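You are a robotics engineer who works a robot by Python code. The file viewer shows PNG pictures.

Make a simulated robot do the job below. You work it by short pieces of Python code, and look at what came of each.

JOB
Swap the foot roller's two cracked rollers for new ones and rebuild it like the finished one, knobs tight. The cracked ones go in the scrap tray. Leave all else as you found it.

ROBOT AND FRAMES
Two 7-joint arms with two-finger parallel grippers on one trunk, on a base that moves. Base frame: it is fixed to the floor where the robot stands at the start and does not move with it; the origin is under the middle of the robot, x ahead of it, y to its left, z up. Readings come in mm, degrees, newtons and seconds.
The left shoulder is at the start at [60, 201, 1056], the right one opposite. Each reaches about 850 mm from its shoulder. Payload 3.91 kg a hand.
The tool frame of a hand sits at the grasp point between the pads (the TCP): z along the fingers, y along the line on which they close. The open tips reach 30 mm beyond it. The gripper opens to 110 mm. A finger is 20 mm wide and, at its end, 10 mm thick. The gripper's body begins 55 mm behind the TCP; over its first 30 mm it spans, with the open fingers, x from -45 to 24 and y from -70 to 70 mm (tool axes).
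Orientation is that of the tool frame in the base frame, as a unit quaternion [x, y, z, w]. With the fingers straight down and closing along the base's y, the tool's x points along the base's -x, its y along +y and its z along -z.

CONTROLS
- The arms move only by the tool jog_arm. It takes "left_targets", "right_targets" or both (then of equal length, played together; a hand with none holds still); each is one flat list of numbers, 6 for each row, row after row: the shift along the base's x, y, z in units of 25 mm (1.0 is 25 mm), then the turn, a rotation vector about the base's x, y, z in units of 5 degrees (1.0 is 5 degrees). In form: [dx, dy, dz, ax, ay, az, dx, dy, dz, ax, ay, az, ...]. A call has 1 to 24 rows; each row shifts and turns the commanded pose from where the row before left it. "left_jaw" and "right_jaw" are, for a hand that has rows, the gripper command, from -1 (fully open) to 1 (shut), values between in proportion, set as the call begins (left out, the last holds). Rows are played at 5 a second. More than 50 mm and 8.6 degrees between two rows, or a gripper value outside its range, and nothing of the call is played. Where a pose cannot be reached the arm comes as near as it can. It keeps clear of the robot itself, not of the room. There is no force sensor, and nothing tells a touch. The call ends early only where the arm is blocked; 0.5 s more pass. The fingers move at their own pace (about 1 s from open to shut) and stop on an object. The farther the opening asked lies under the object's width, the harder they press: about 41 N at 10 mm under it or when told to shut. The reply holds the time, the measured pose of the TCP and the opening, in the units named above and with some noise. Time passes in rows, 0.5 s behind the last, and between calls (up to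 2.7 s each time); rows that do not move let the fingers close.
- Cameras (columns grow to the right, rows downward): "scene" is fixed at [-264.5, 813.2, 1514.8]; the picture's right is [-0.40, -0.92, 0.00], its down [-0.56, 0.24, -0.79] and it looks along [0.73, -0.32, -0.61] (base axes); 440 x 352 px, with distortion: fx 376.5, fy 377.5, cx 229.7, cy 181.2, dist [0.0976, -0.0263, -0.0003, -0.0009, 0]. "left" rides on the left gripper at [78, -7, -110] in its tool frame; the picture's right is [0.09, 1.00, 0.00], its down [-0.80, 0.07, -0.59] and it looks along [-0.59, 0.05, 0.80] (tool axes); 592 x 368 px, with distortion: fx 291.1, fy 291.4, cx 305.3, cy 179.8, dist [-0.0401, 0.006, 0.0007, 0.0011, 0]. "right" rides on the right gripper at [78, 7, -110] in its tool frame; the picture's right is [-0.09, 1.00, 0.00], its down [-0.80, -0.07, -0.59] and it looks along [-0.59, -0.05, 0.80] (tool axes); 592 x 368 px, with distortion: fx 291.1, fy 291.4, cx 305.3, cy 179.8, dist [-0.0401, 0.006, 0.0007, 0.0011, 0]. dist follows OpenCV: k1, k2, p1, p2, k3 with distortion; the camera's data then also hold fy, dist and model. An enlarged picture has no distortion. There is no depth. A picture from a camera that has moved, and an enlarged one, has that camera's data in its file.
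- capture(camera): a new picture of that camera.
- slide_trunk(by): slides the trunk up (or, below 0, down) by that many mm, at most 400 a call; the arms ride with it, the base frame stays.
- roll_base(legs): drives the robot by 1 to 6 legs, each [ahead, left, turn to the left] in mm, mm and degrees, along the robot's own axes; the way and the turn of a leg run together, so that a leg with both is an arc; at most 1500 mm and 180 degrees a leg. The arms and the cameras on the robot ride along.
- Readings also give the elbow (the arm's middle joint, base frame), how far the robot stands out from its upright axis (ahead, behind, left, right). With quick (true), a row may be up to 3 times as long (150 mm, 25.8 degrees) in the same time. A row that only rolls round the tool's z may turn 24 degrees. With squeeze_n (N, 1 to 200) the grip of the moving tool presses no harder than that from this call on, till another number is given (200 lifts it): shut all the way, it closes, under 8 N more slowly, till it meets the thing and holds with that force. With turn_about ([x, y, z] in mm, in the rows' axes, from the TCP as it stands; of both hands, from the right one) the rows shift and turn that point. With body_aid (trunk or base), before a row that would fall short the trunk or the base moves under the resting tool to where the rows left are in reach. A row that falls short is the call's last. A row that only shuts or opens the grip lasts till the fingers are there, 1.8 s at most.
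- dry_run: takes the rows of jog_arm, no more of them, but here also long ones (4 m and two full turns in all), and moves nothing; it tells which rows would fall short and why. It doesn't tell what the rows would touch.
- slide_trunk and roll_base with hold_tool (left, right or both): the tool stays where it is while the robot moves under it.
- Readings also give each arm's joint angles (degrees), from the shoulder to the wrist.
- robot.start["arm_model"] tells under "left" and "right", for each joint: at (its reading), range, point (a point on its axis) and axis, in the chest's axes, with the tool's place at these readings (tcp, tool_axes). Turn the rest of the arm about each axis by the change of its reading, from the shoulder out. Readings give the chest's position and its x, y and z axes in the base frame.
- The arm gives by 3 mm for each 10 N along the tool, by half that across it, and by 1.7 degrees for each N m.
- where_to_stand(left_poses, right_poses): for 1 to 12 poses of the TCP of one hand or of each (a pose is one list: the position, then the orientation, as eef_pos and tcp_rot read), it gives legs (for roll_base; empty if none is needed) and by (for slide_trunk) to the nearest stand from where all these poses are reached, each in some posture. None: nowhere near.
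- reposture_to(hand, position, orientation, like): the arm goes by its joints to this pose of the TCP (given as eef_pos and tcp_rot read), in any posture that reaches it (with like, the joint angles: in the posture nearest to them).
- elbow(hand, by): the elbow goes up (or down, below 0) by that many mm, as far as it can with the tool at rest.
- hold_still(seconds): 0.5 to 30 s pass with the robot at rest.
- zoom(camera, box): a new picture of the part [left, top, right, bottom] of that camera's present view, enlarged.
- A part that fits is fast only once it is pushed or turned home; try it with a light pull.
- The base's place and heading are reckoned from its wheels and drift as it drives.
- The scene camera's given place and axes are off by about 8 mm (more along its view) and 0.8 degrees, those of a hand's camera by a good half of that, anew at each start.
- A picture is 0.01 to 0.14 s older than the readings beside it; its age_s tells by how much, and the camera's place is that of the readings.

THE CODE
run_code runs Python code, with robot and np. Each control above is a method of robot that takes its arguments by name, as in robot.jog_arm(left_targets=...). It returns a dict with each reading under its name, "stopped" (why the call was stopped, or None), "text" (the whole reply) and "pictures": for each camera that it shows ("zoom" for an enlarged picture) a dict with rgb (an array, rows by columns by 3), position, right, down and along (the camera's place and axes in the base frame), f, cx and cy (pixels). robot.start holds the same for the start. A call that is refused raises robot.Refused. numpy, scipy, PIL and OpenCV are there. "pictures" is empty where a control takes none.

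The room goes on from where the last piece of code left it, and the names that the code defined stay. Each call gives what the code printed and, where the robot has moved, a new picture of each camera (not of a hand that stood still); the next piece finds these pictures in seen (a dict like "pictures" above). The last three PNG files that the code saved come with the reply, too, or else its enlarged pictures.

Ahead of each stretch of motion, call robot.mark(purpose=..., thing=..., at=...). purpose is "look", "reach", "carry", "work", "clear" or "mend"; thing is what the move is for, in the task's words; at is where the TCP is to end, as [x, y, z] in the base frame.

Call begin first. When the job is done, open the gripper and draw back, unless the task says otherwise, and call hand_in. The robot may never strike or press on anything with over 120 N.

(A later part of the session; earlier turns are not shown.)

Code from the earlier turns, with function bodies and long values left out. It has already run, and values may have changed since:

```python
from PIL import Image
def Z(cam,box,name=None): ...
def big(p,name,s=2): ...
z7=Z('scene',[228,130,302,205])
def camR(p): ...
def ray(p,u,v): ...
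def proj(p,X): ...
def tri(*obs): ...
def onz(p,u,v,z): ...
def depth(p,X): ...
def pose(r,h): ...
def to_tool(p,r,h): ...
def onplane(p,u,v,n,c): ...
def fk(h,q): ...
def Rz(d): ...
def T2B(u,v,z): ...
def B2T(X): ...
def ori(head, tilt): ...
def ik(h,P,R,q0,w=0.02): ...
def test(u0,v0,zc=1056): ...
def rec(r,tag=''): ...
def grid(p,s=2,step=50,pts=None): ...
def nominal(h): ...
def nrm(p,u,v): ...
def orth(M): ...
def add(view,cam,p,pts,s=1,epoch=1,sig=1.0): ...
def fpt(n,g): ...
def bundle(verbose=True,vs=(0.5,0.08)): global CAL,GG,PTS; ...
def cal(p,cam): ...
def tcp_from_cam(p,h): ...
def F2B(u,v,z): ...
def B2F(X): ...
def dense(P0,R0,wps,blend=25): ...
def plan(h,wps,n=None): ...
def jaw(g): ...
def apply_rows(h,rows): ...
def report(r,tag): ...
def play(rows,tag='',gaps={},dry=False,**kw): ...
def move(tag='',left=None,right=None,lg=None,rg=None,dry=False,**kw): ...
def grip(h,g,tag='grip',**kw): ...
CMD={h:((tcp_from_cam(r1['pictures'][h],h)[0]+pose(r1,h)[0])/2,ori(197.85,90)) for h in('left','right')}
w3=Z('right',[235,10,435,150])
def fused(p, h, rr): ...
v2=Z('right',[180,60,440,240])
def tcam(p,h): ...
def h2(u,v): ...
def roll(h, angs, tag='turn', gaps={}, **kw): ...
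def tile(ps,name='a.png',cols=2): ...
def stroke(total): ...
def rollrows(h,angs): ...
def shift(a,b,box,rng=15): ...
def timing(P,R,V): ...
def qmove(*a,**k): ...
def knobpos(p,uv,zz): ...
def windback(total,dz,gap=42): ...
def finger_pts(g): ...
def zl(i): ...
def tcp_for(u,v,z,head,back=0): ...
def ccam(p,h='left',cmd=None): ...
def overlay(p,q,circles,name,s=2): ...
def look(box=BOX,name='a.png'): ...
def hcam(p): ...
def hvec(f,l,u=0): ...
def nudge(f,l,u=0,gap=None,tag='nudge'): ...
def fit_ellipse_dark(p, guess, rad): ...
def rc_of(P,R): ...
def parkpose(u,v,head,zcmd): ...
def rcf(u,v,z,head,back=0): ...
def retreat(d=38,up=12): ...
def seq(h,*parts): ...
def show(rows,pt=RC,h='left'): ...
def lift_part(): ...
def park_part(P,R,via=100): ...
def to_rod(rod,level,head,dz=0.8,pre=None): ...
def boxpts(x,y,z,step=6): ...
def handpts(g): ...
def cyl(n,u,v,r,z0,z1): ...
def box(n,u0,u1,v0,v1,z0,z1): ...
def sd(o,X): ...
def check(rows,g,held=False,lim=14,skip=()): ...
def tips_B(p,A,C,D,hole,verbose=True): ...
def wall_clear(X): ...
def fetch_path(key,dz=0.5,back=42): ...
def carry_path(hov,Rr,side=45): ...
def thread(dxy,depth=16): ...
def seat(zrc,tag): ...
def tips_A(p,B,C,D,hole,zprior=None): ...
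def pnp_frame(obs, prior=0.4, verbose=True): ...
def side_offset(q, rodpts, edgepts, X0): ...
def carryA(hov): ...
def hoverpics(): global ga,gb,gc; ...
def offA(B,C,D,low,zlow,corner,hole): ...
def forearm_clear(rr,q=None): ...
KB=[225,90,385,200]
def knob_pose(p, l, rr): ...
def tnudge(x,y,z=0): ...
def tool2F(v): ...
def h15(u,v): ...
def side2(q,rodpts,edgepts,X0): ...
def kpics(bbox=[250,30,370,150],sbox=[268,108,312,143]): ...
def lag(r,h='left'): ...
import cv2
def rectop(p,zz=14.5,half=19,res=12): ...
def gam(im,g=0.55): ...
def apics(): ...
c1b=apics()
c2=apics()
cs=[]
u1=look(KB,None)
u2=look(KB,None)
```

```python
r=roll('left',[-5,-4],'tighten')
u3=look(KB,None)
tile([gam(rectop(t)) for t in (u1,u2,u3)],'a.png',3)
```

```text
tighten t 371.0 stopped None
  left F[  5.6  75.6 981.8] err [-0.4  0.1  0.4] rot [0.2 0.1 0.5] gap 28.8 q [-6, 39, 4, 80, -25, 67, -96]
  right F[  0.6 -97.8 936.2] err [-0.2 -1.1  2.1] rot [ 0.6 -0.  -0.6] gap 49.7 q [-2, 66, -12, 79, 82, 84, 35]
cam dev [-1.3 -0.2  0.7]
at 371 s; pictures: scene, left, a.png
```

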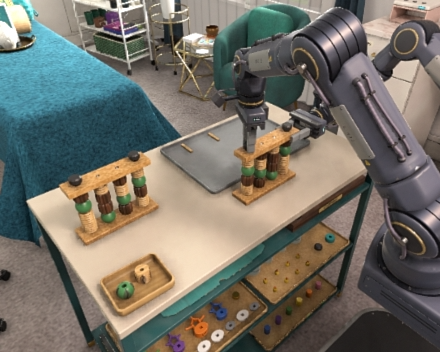

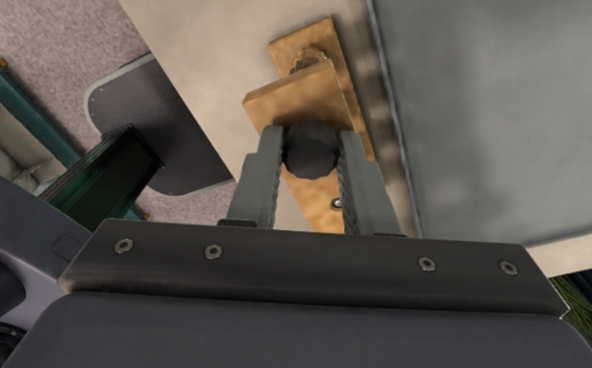

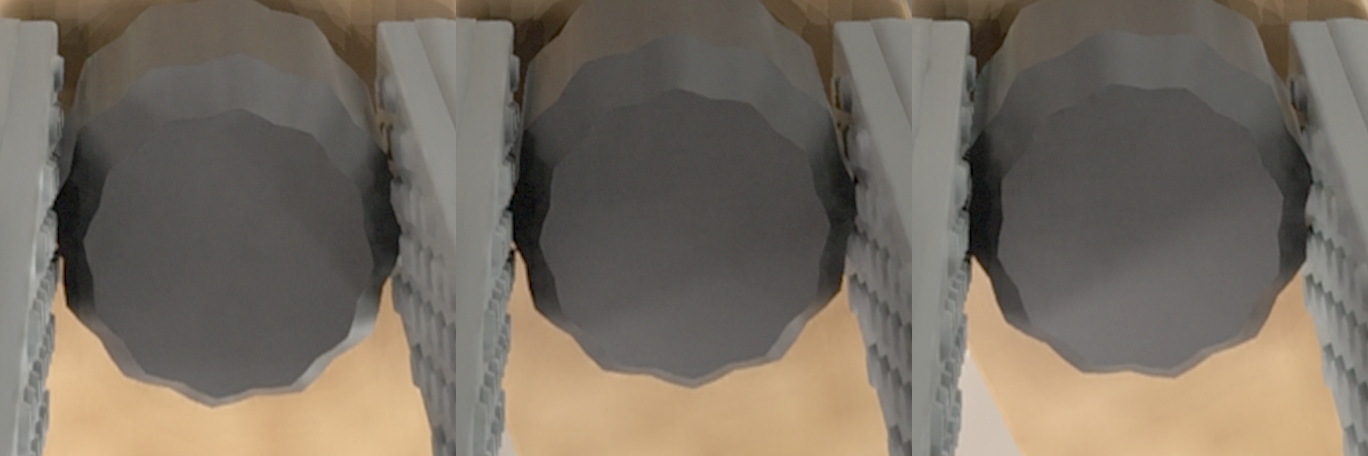

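```python
PL=CMD['left'][0].copy();PR=CMD['right'][0].copy()
fl=B2F(PL);fr=B2F(PR)
EL=F2B(fl[0]-15,fl[1]+35,1105);ER=F2B(fr[0]-15,fr[1]-125,975)
wlL=[(PL+[0,0,55],None,25,20),(EL,None,35,0)]
wlR=[(F2B(fr[0],fr[1]-70,fr[2]+2),None,25,20),(ER,None,35,0)]
move('clear',left=wlL,right=wlR,dry=True)
for h,w in (('left',wlL),('right',wlR)):
    print([B2F(p).round().astype(int).tolist() for p in plan(h,w)[1]])
```

```text
7 rows; every row is in reach
[[6, 75, 981], [6, 75, 993], [6, 75, 1017], [4, 79, 1041], [-1, 92, 1070], [-7, 105, 1094], [-9, 110, 1105]]
[[1, -97, 934], [1, -107, 934], [1, -128, 935], [1, -150, 936], [-1, -171, 941], [-6, -195, 956], [-12, -214, 969], [-14, -222, 975]]
at 371 s; pictures: scene
```

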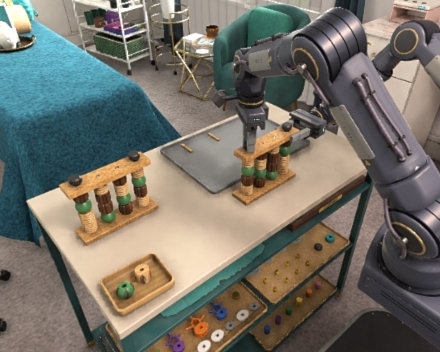

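```python
robot.mark(purpose='clear',thing='foot roller',at=[float(x) for x in EL])
r=play({'left':np.zeros((1,6)),'right':np.zeros((1,6))},'release',{'left':50,'right':72})
r=move('clear',left=wlL,right=wlR)
F1=Z('scene',[215,115,315,210]);F2=Z('scene',[50,145,170,250]);F3=Z('scene',[90,245,185,320])
big(F1,'a.png');big(F2,'b.png');big(F3,'c.png')
```

```text
release t 372.5 stopped None
  left F[  5.3  75.6 982.1] err [-0.7  0.   0.7] rot [ 0.3  0.3 -0.6] gap 49.7 q [-5, 39, 4, 80, -25, 67, -97]
  right F[   0.1 -100.1  933.7] err [ 0.1 -3.4 -0.4] rot [0.1 0.2 0.1] gap 71.9 q [-2, 66, -12, 79, 81, 85, 36]
clear t 374.5 stopped None
  left F[  -7.6  110.3 1105.1] err [1.3 0.5 0.1] rot [ 0.3  0.3 -0.6] gap 49.7 q [-6, 29, 6, 70, -23, 85, -103]
  right F[ -12.5 -224.6  974.8] err [ 2.2 -2.1 -0.2] rot [-0.   0.2  0. ] gap 71.9 q [7, 57, -17, 79, 73, 97, 40]
at 375 s; pictures: scene, right, left, a.png, b.png, c.png
```

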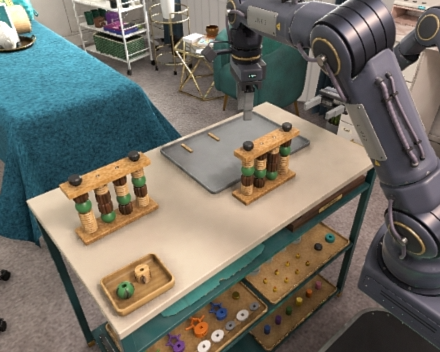

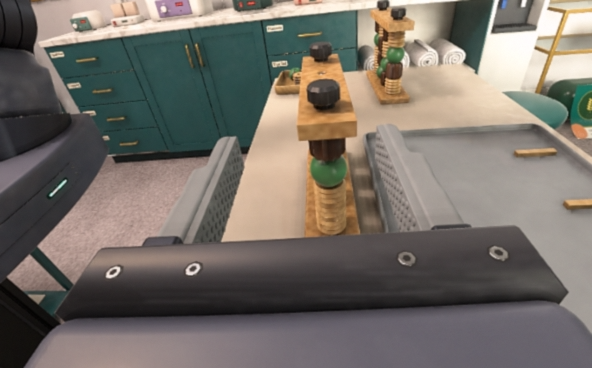

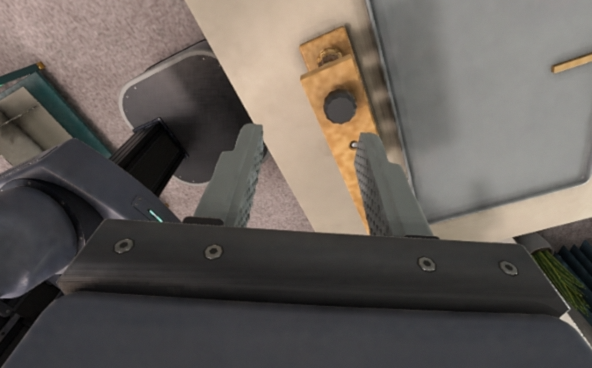

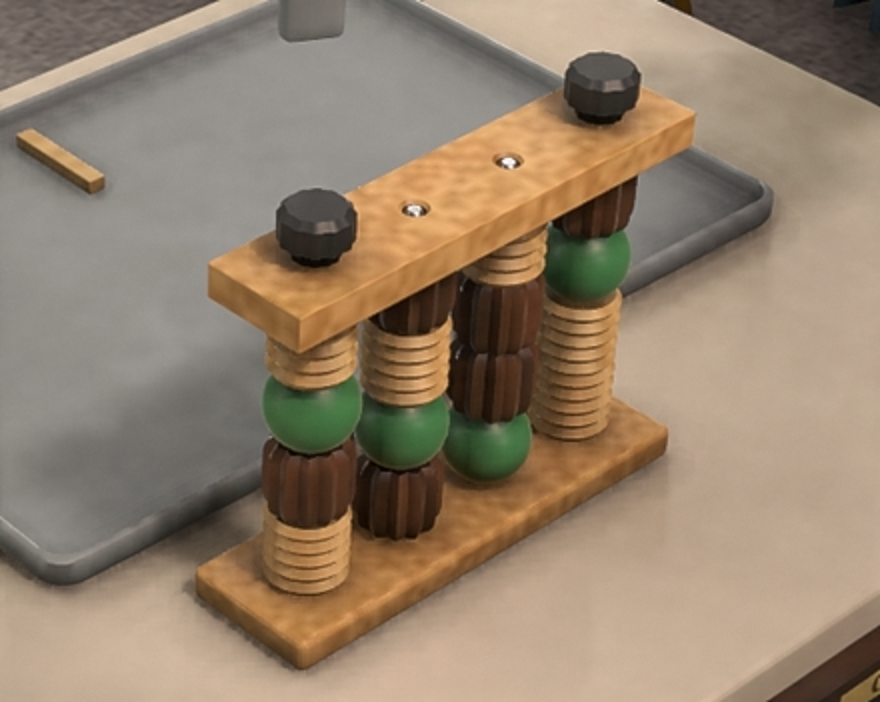

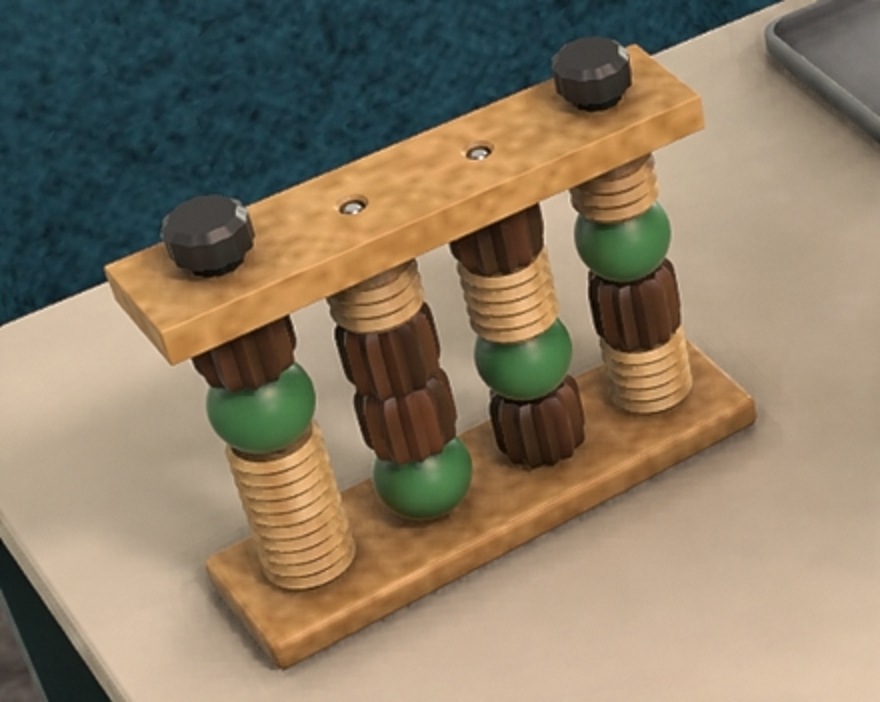

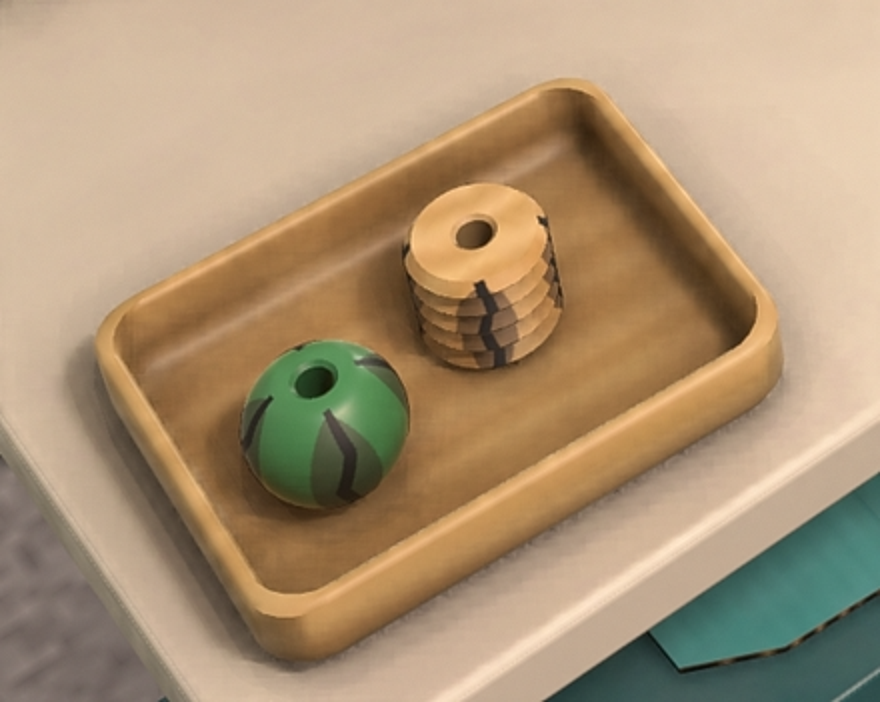

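```python
s_now=robot.capture(camera='scene')['pictures']['scene']
s_0=robot.start['pictures']['scene']
im=np.hstack([s_0['rgb'],s_now['rgb']]);Image.fromarray(im).resize((im.shape[1]*2,im.shape[0]*2),Image.BICUBIC).save('a.png')
rb=Z('right',[255,35,415,135]);big(rb,'b.png')
```

```text
at 375 s; pictures: a.png, b.png
```

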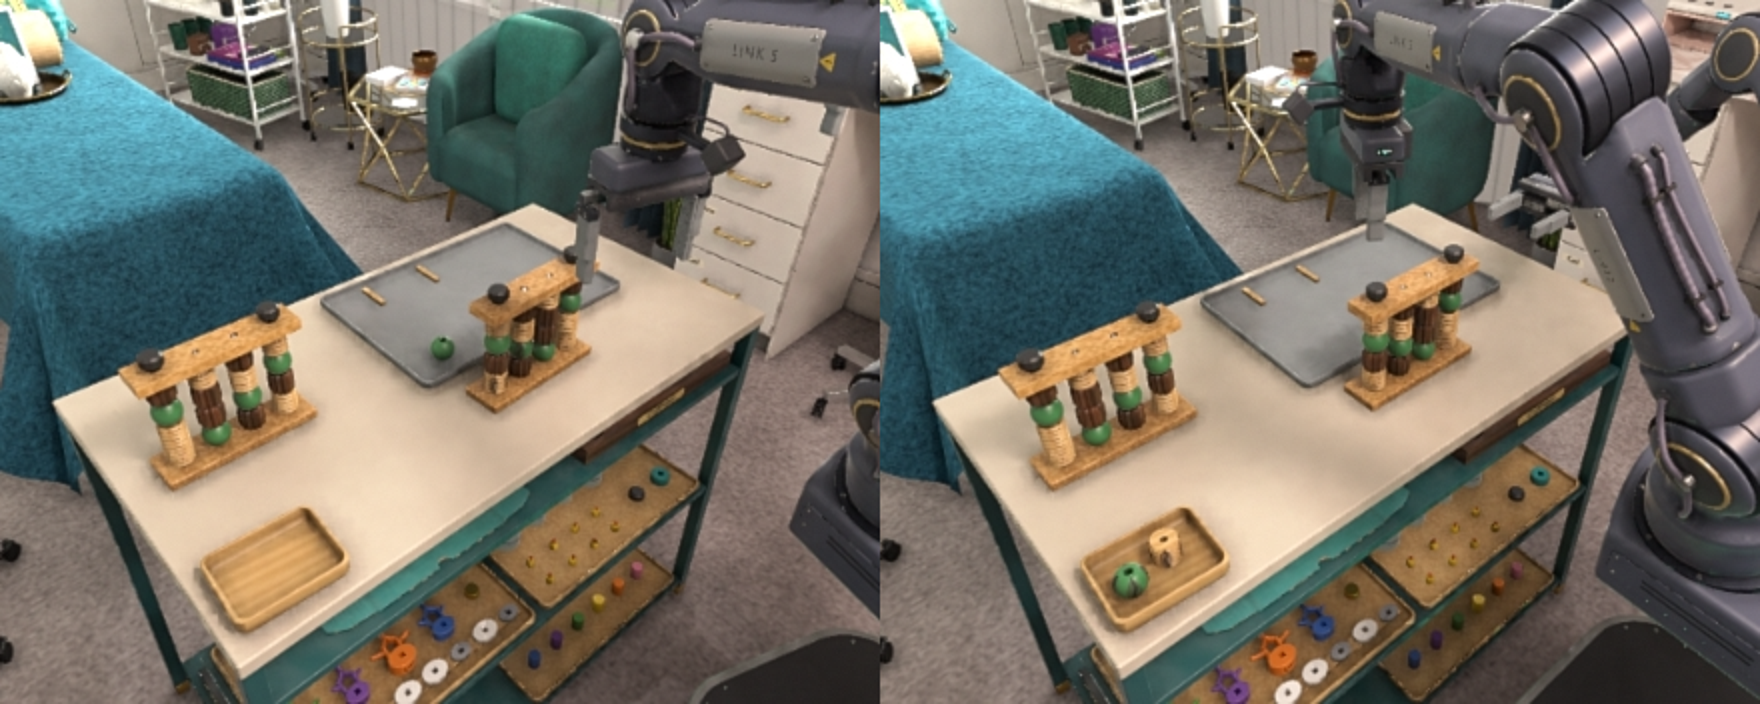

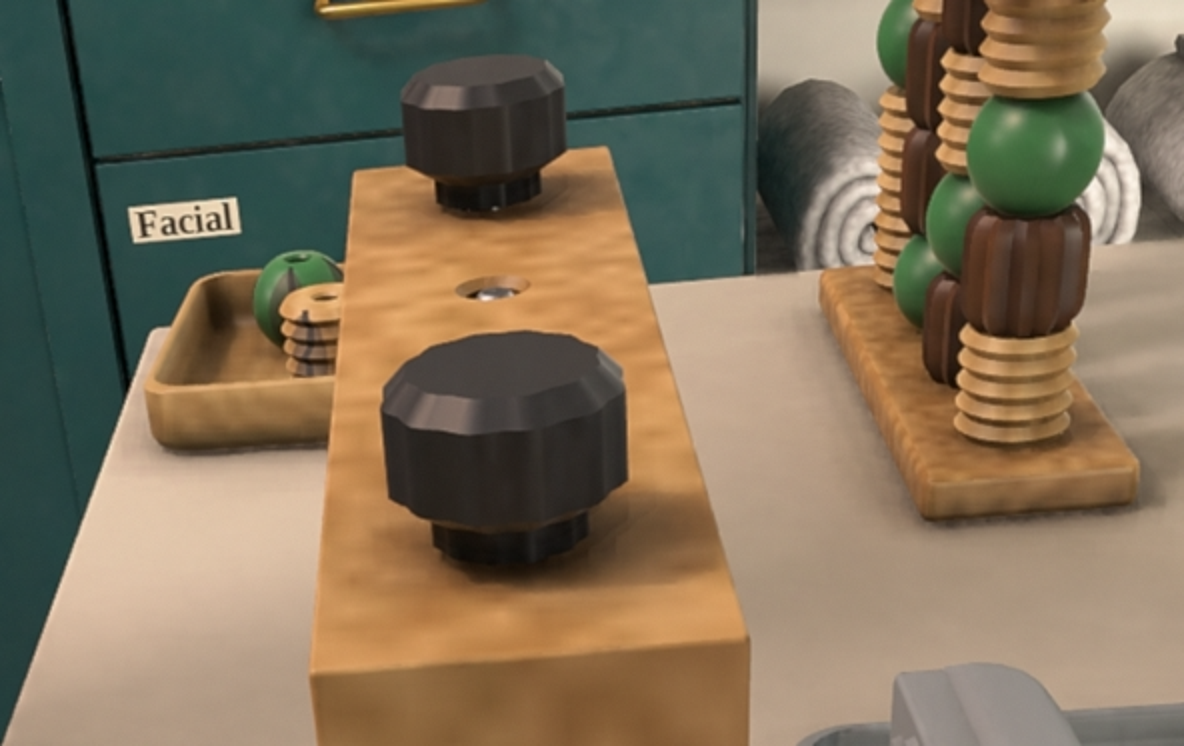

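```python
n1=Z('right',[300,38,340,64]);n2=Z('right',[298,76,350,110]);n3=Z('right',[370,0,410,26])
print(B2F(np.array(w3['position'])).round(1),w3['f'],B2F(np.array(n1['position'])).round(1),n1['f'],n2['f'])
o1=cv2.resize(w3['rgb'][10:110,145:304],(592,373),interpolation=cv2.INTER_CUBIC)
o2=cv2.resize(w3['rgb'][98:238,114:336],(592,373),interpolation=cv2.INTER_CUBIC)
tile([gam(n1['rgb'],.7),gam(o1,.7),gam(n2['rgb'],.7),gam(o2,.7),gam(n3['rgb'],.7),gam(v2['rgb'],.7)],'a.png')
```

```text
[   2.9 -282.8 1015.1] 757.0 [  -9.  -334.1 1053.6] 4069.8 3153.8
at 375 s; pictures: a.png
```

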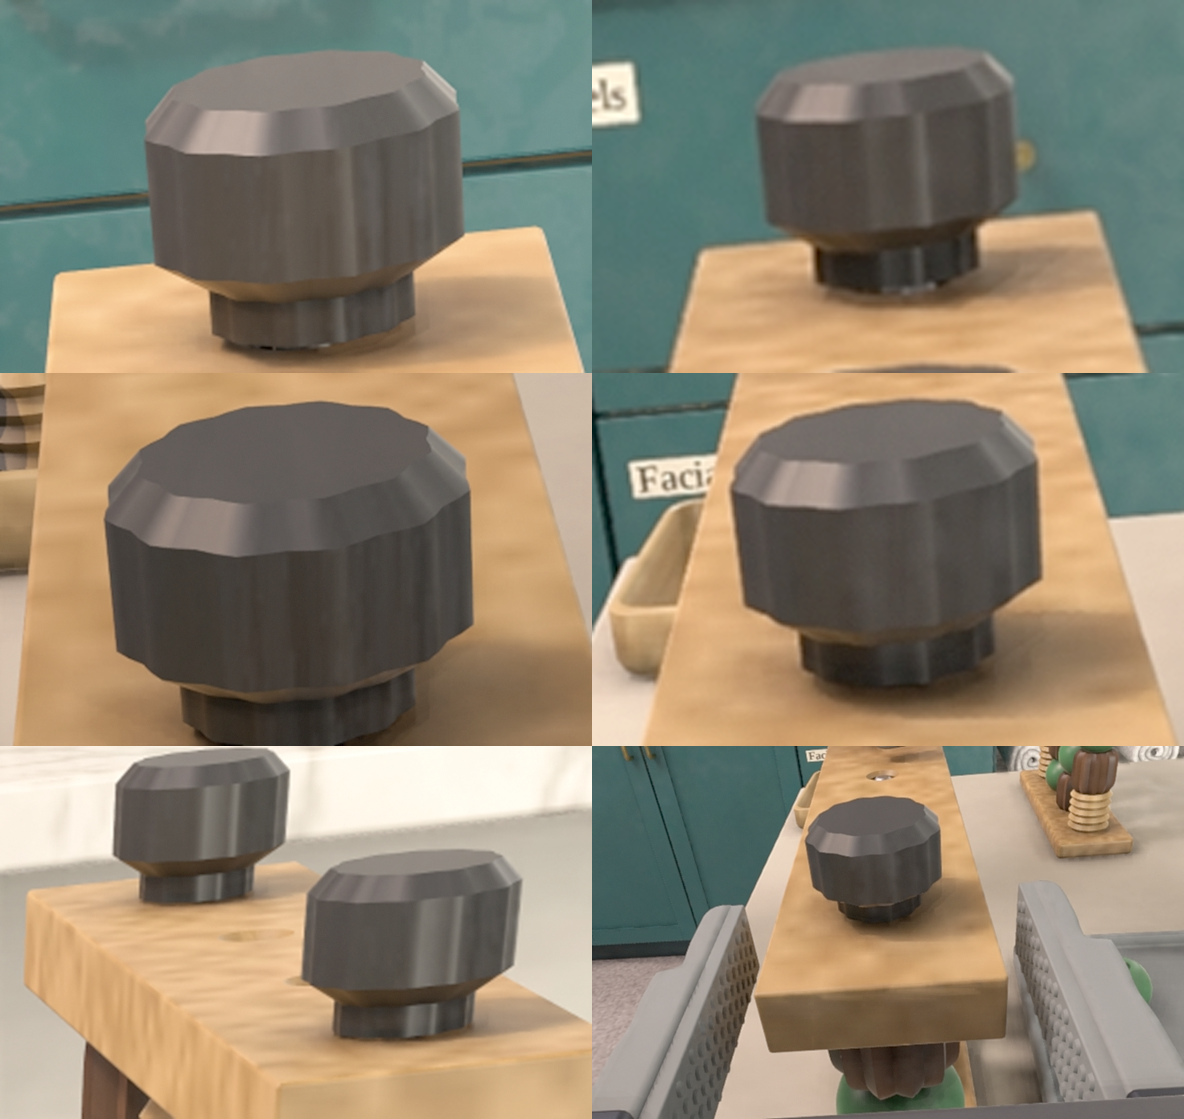

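```python
def warp(p,ref):
    H_,W_=ref['rgb'].shape[:2]
    uu,vv=np.meshgrid(np.arange(W_),np.arange(H_))
    D=((uu-ref['cx'])/ref['f'])[...,None]*np.array(ref['right'])+((vv-ref['cy'])/ref['f'])[...,None]*np.array(ref['down'])+np.array(ref['along'])
    d=D@np.array(p['along']);u=p['f']*(D@np.array(p['right']))/d+p['cx'];v=p['f']*(D@np.array(p['down']))/d+p['cy']
    return cv2.remap(p['rgb'],u.astype(np.float32),v.astype(np.float32),cv2.INTER_CUBIC)
nz=Z('scene',[220,125,310,205]);nw=warp(nz,z7)
A_={'rgb':z7['rgb']};B_={'rgb':nw}
print('knob top',shift(A_,B_,(122,52,170,88),8))
print('bar corner',shift(A_,B_,(72,98,150,160),8))
print('hole B',shift(A_,B_,(192,55,222,78),8))
print('px per mm (vertical)',z7['f']/np.linalg.norm(F2B(0,78,960)-np.array(z7['position']))*0.85)
im=np.hstack([z7['rgb'][20:190,60:260],nw[20:190,60:260]]);Image.fromarray(im).resize((im.shape[1]*3,im.shape[0]*3),Image.BICUBIC).save('a.png')
```

```text
knob top [-4.7  -4.92  0.96]
bar corner [-4.86 -5.31  0.89]
hole B [-2.75 -3.47  0.88]
px per mm (vertical) 1.4621738289261734
at 375 s; pictures: a.png
```

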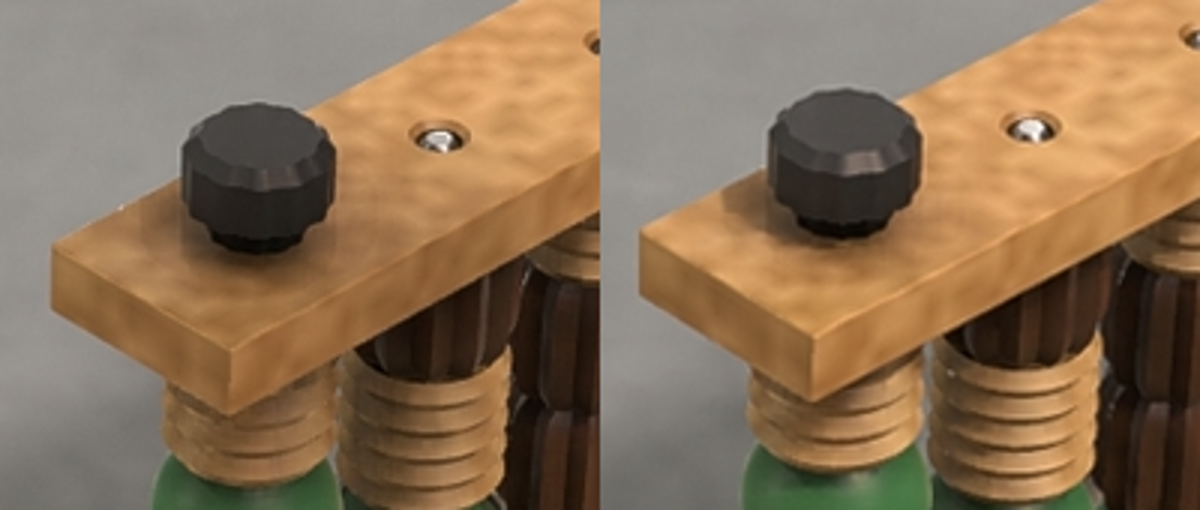

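Request:
hand_in()

```text
Handed in.
```

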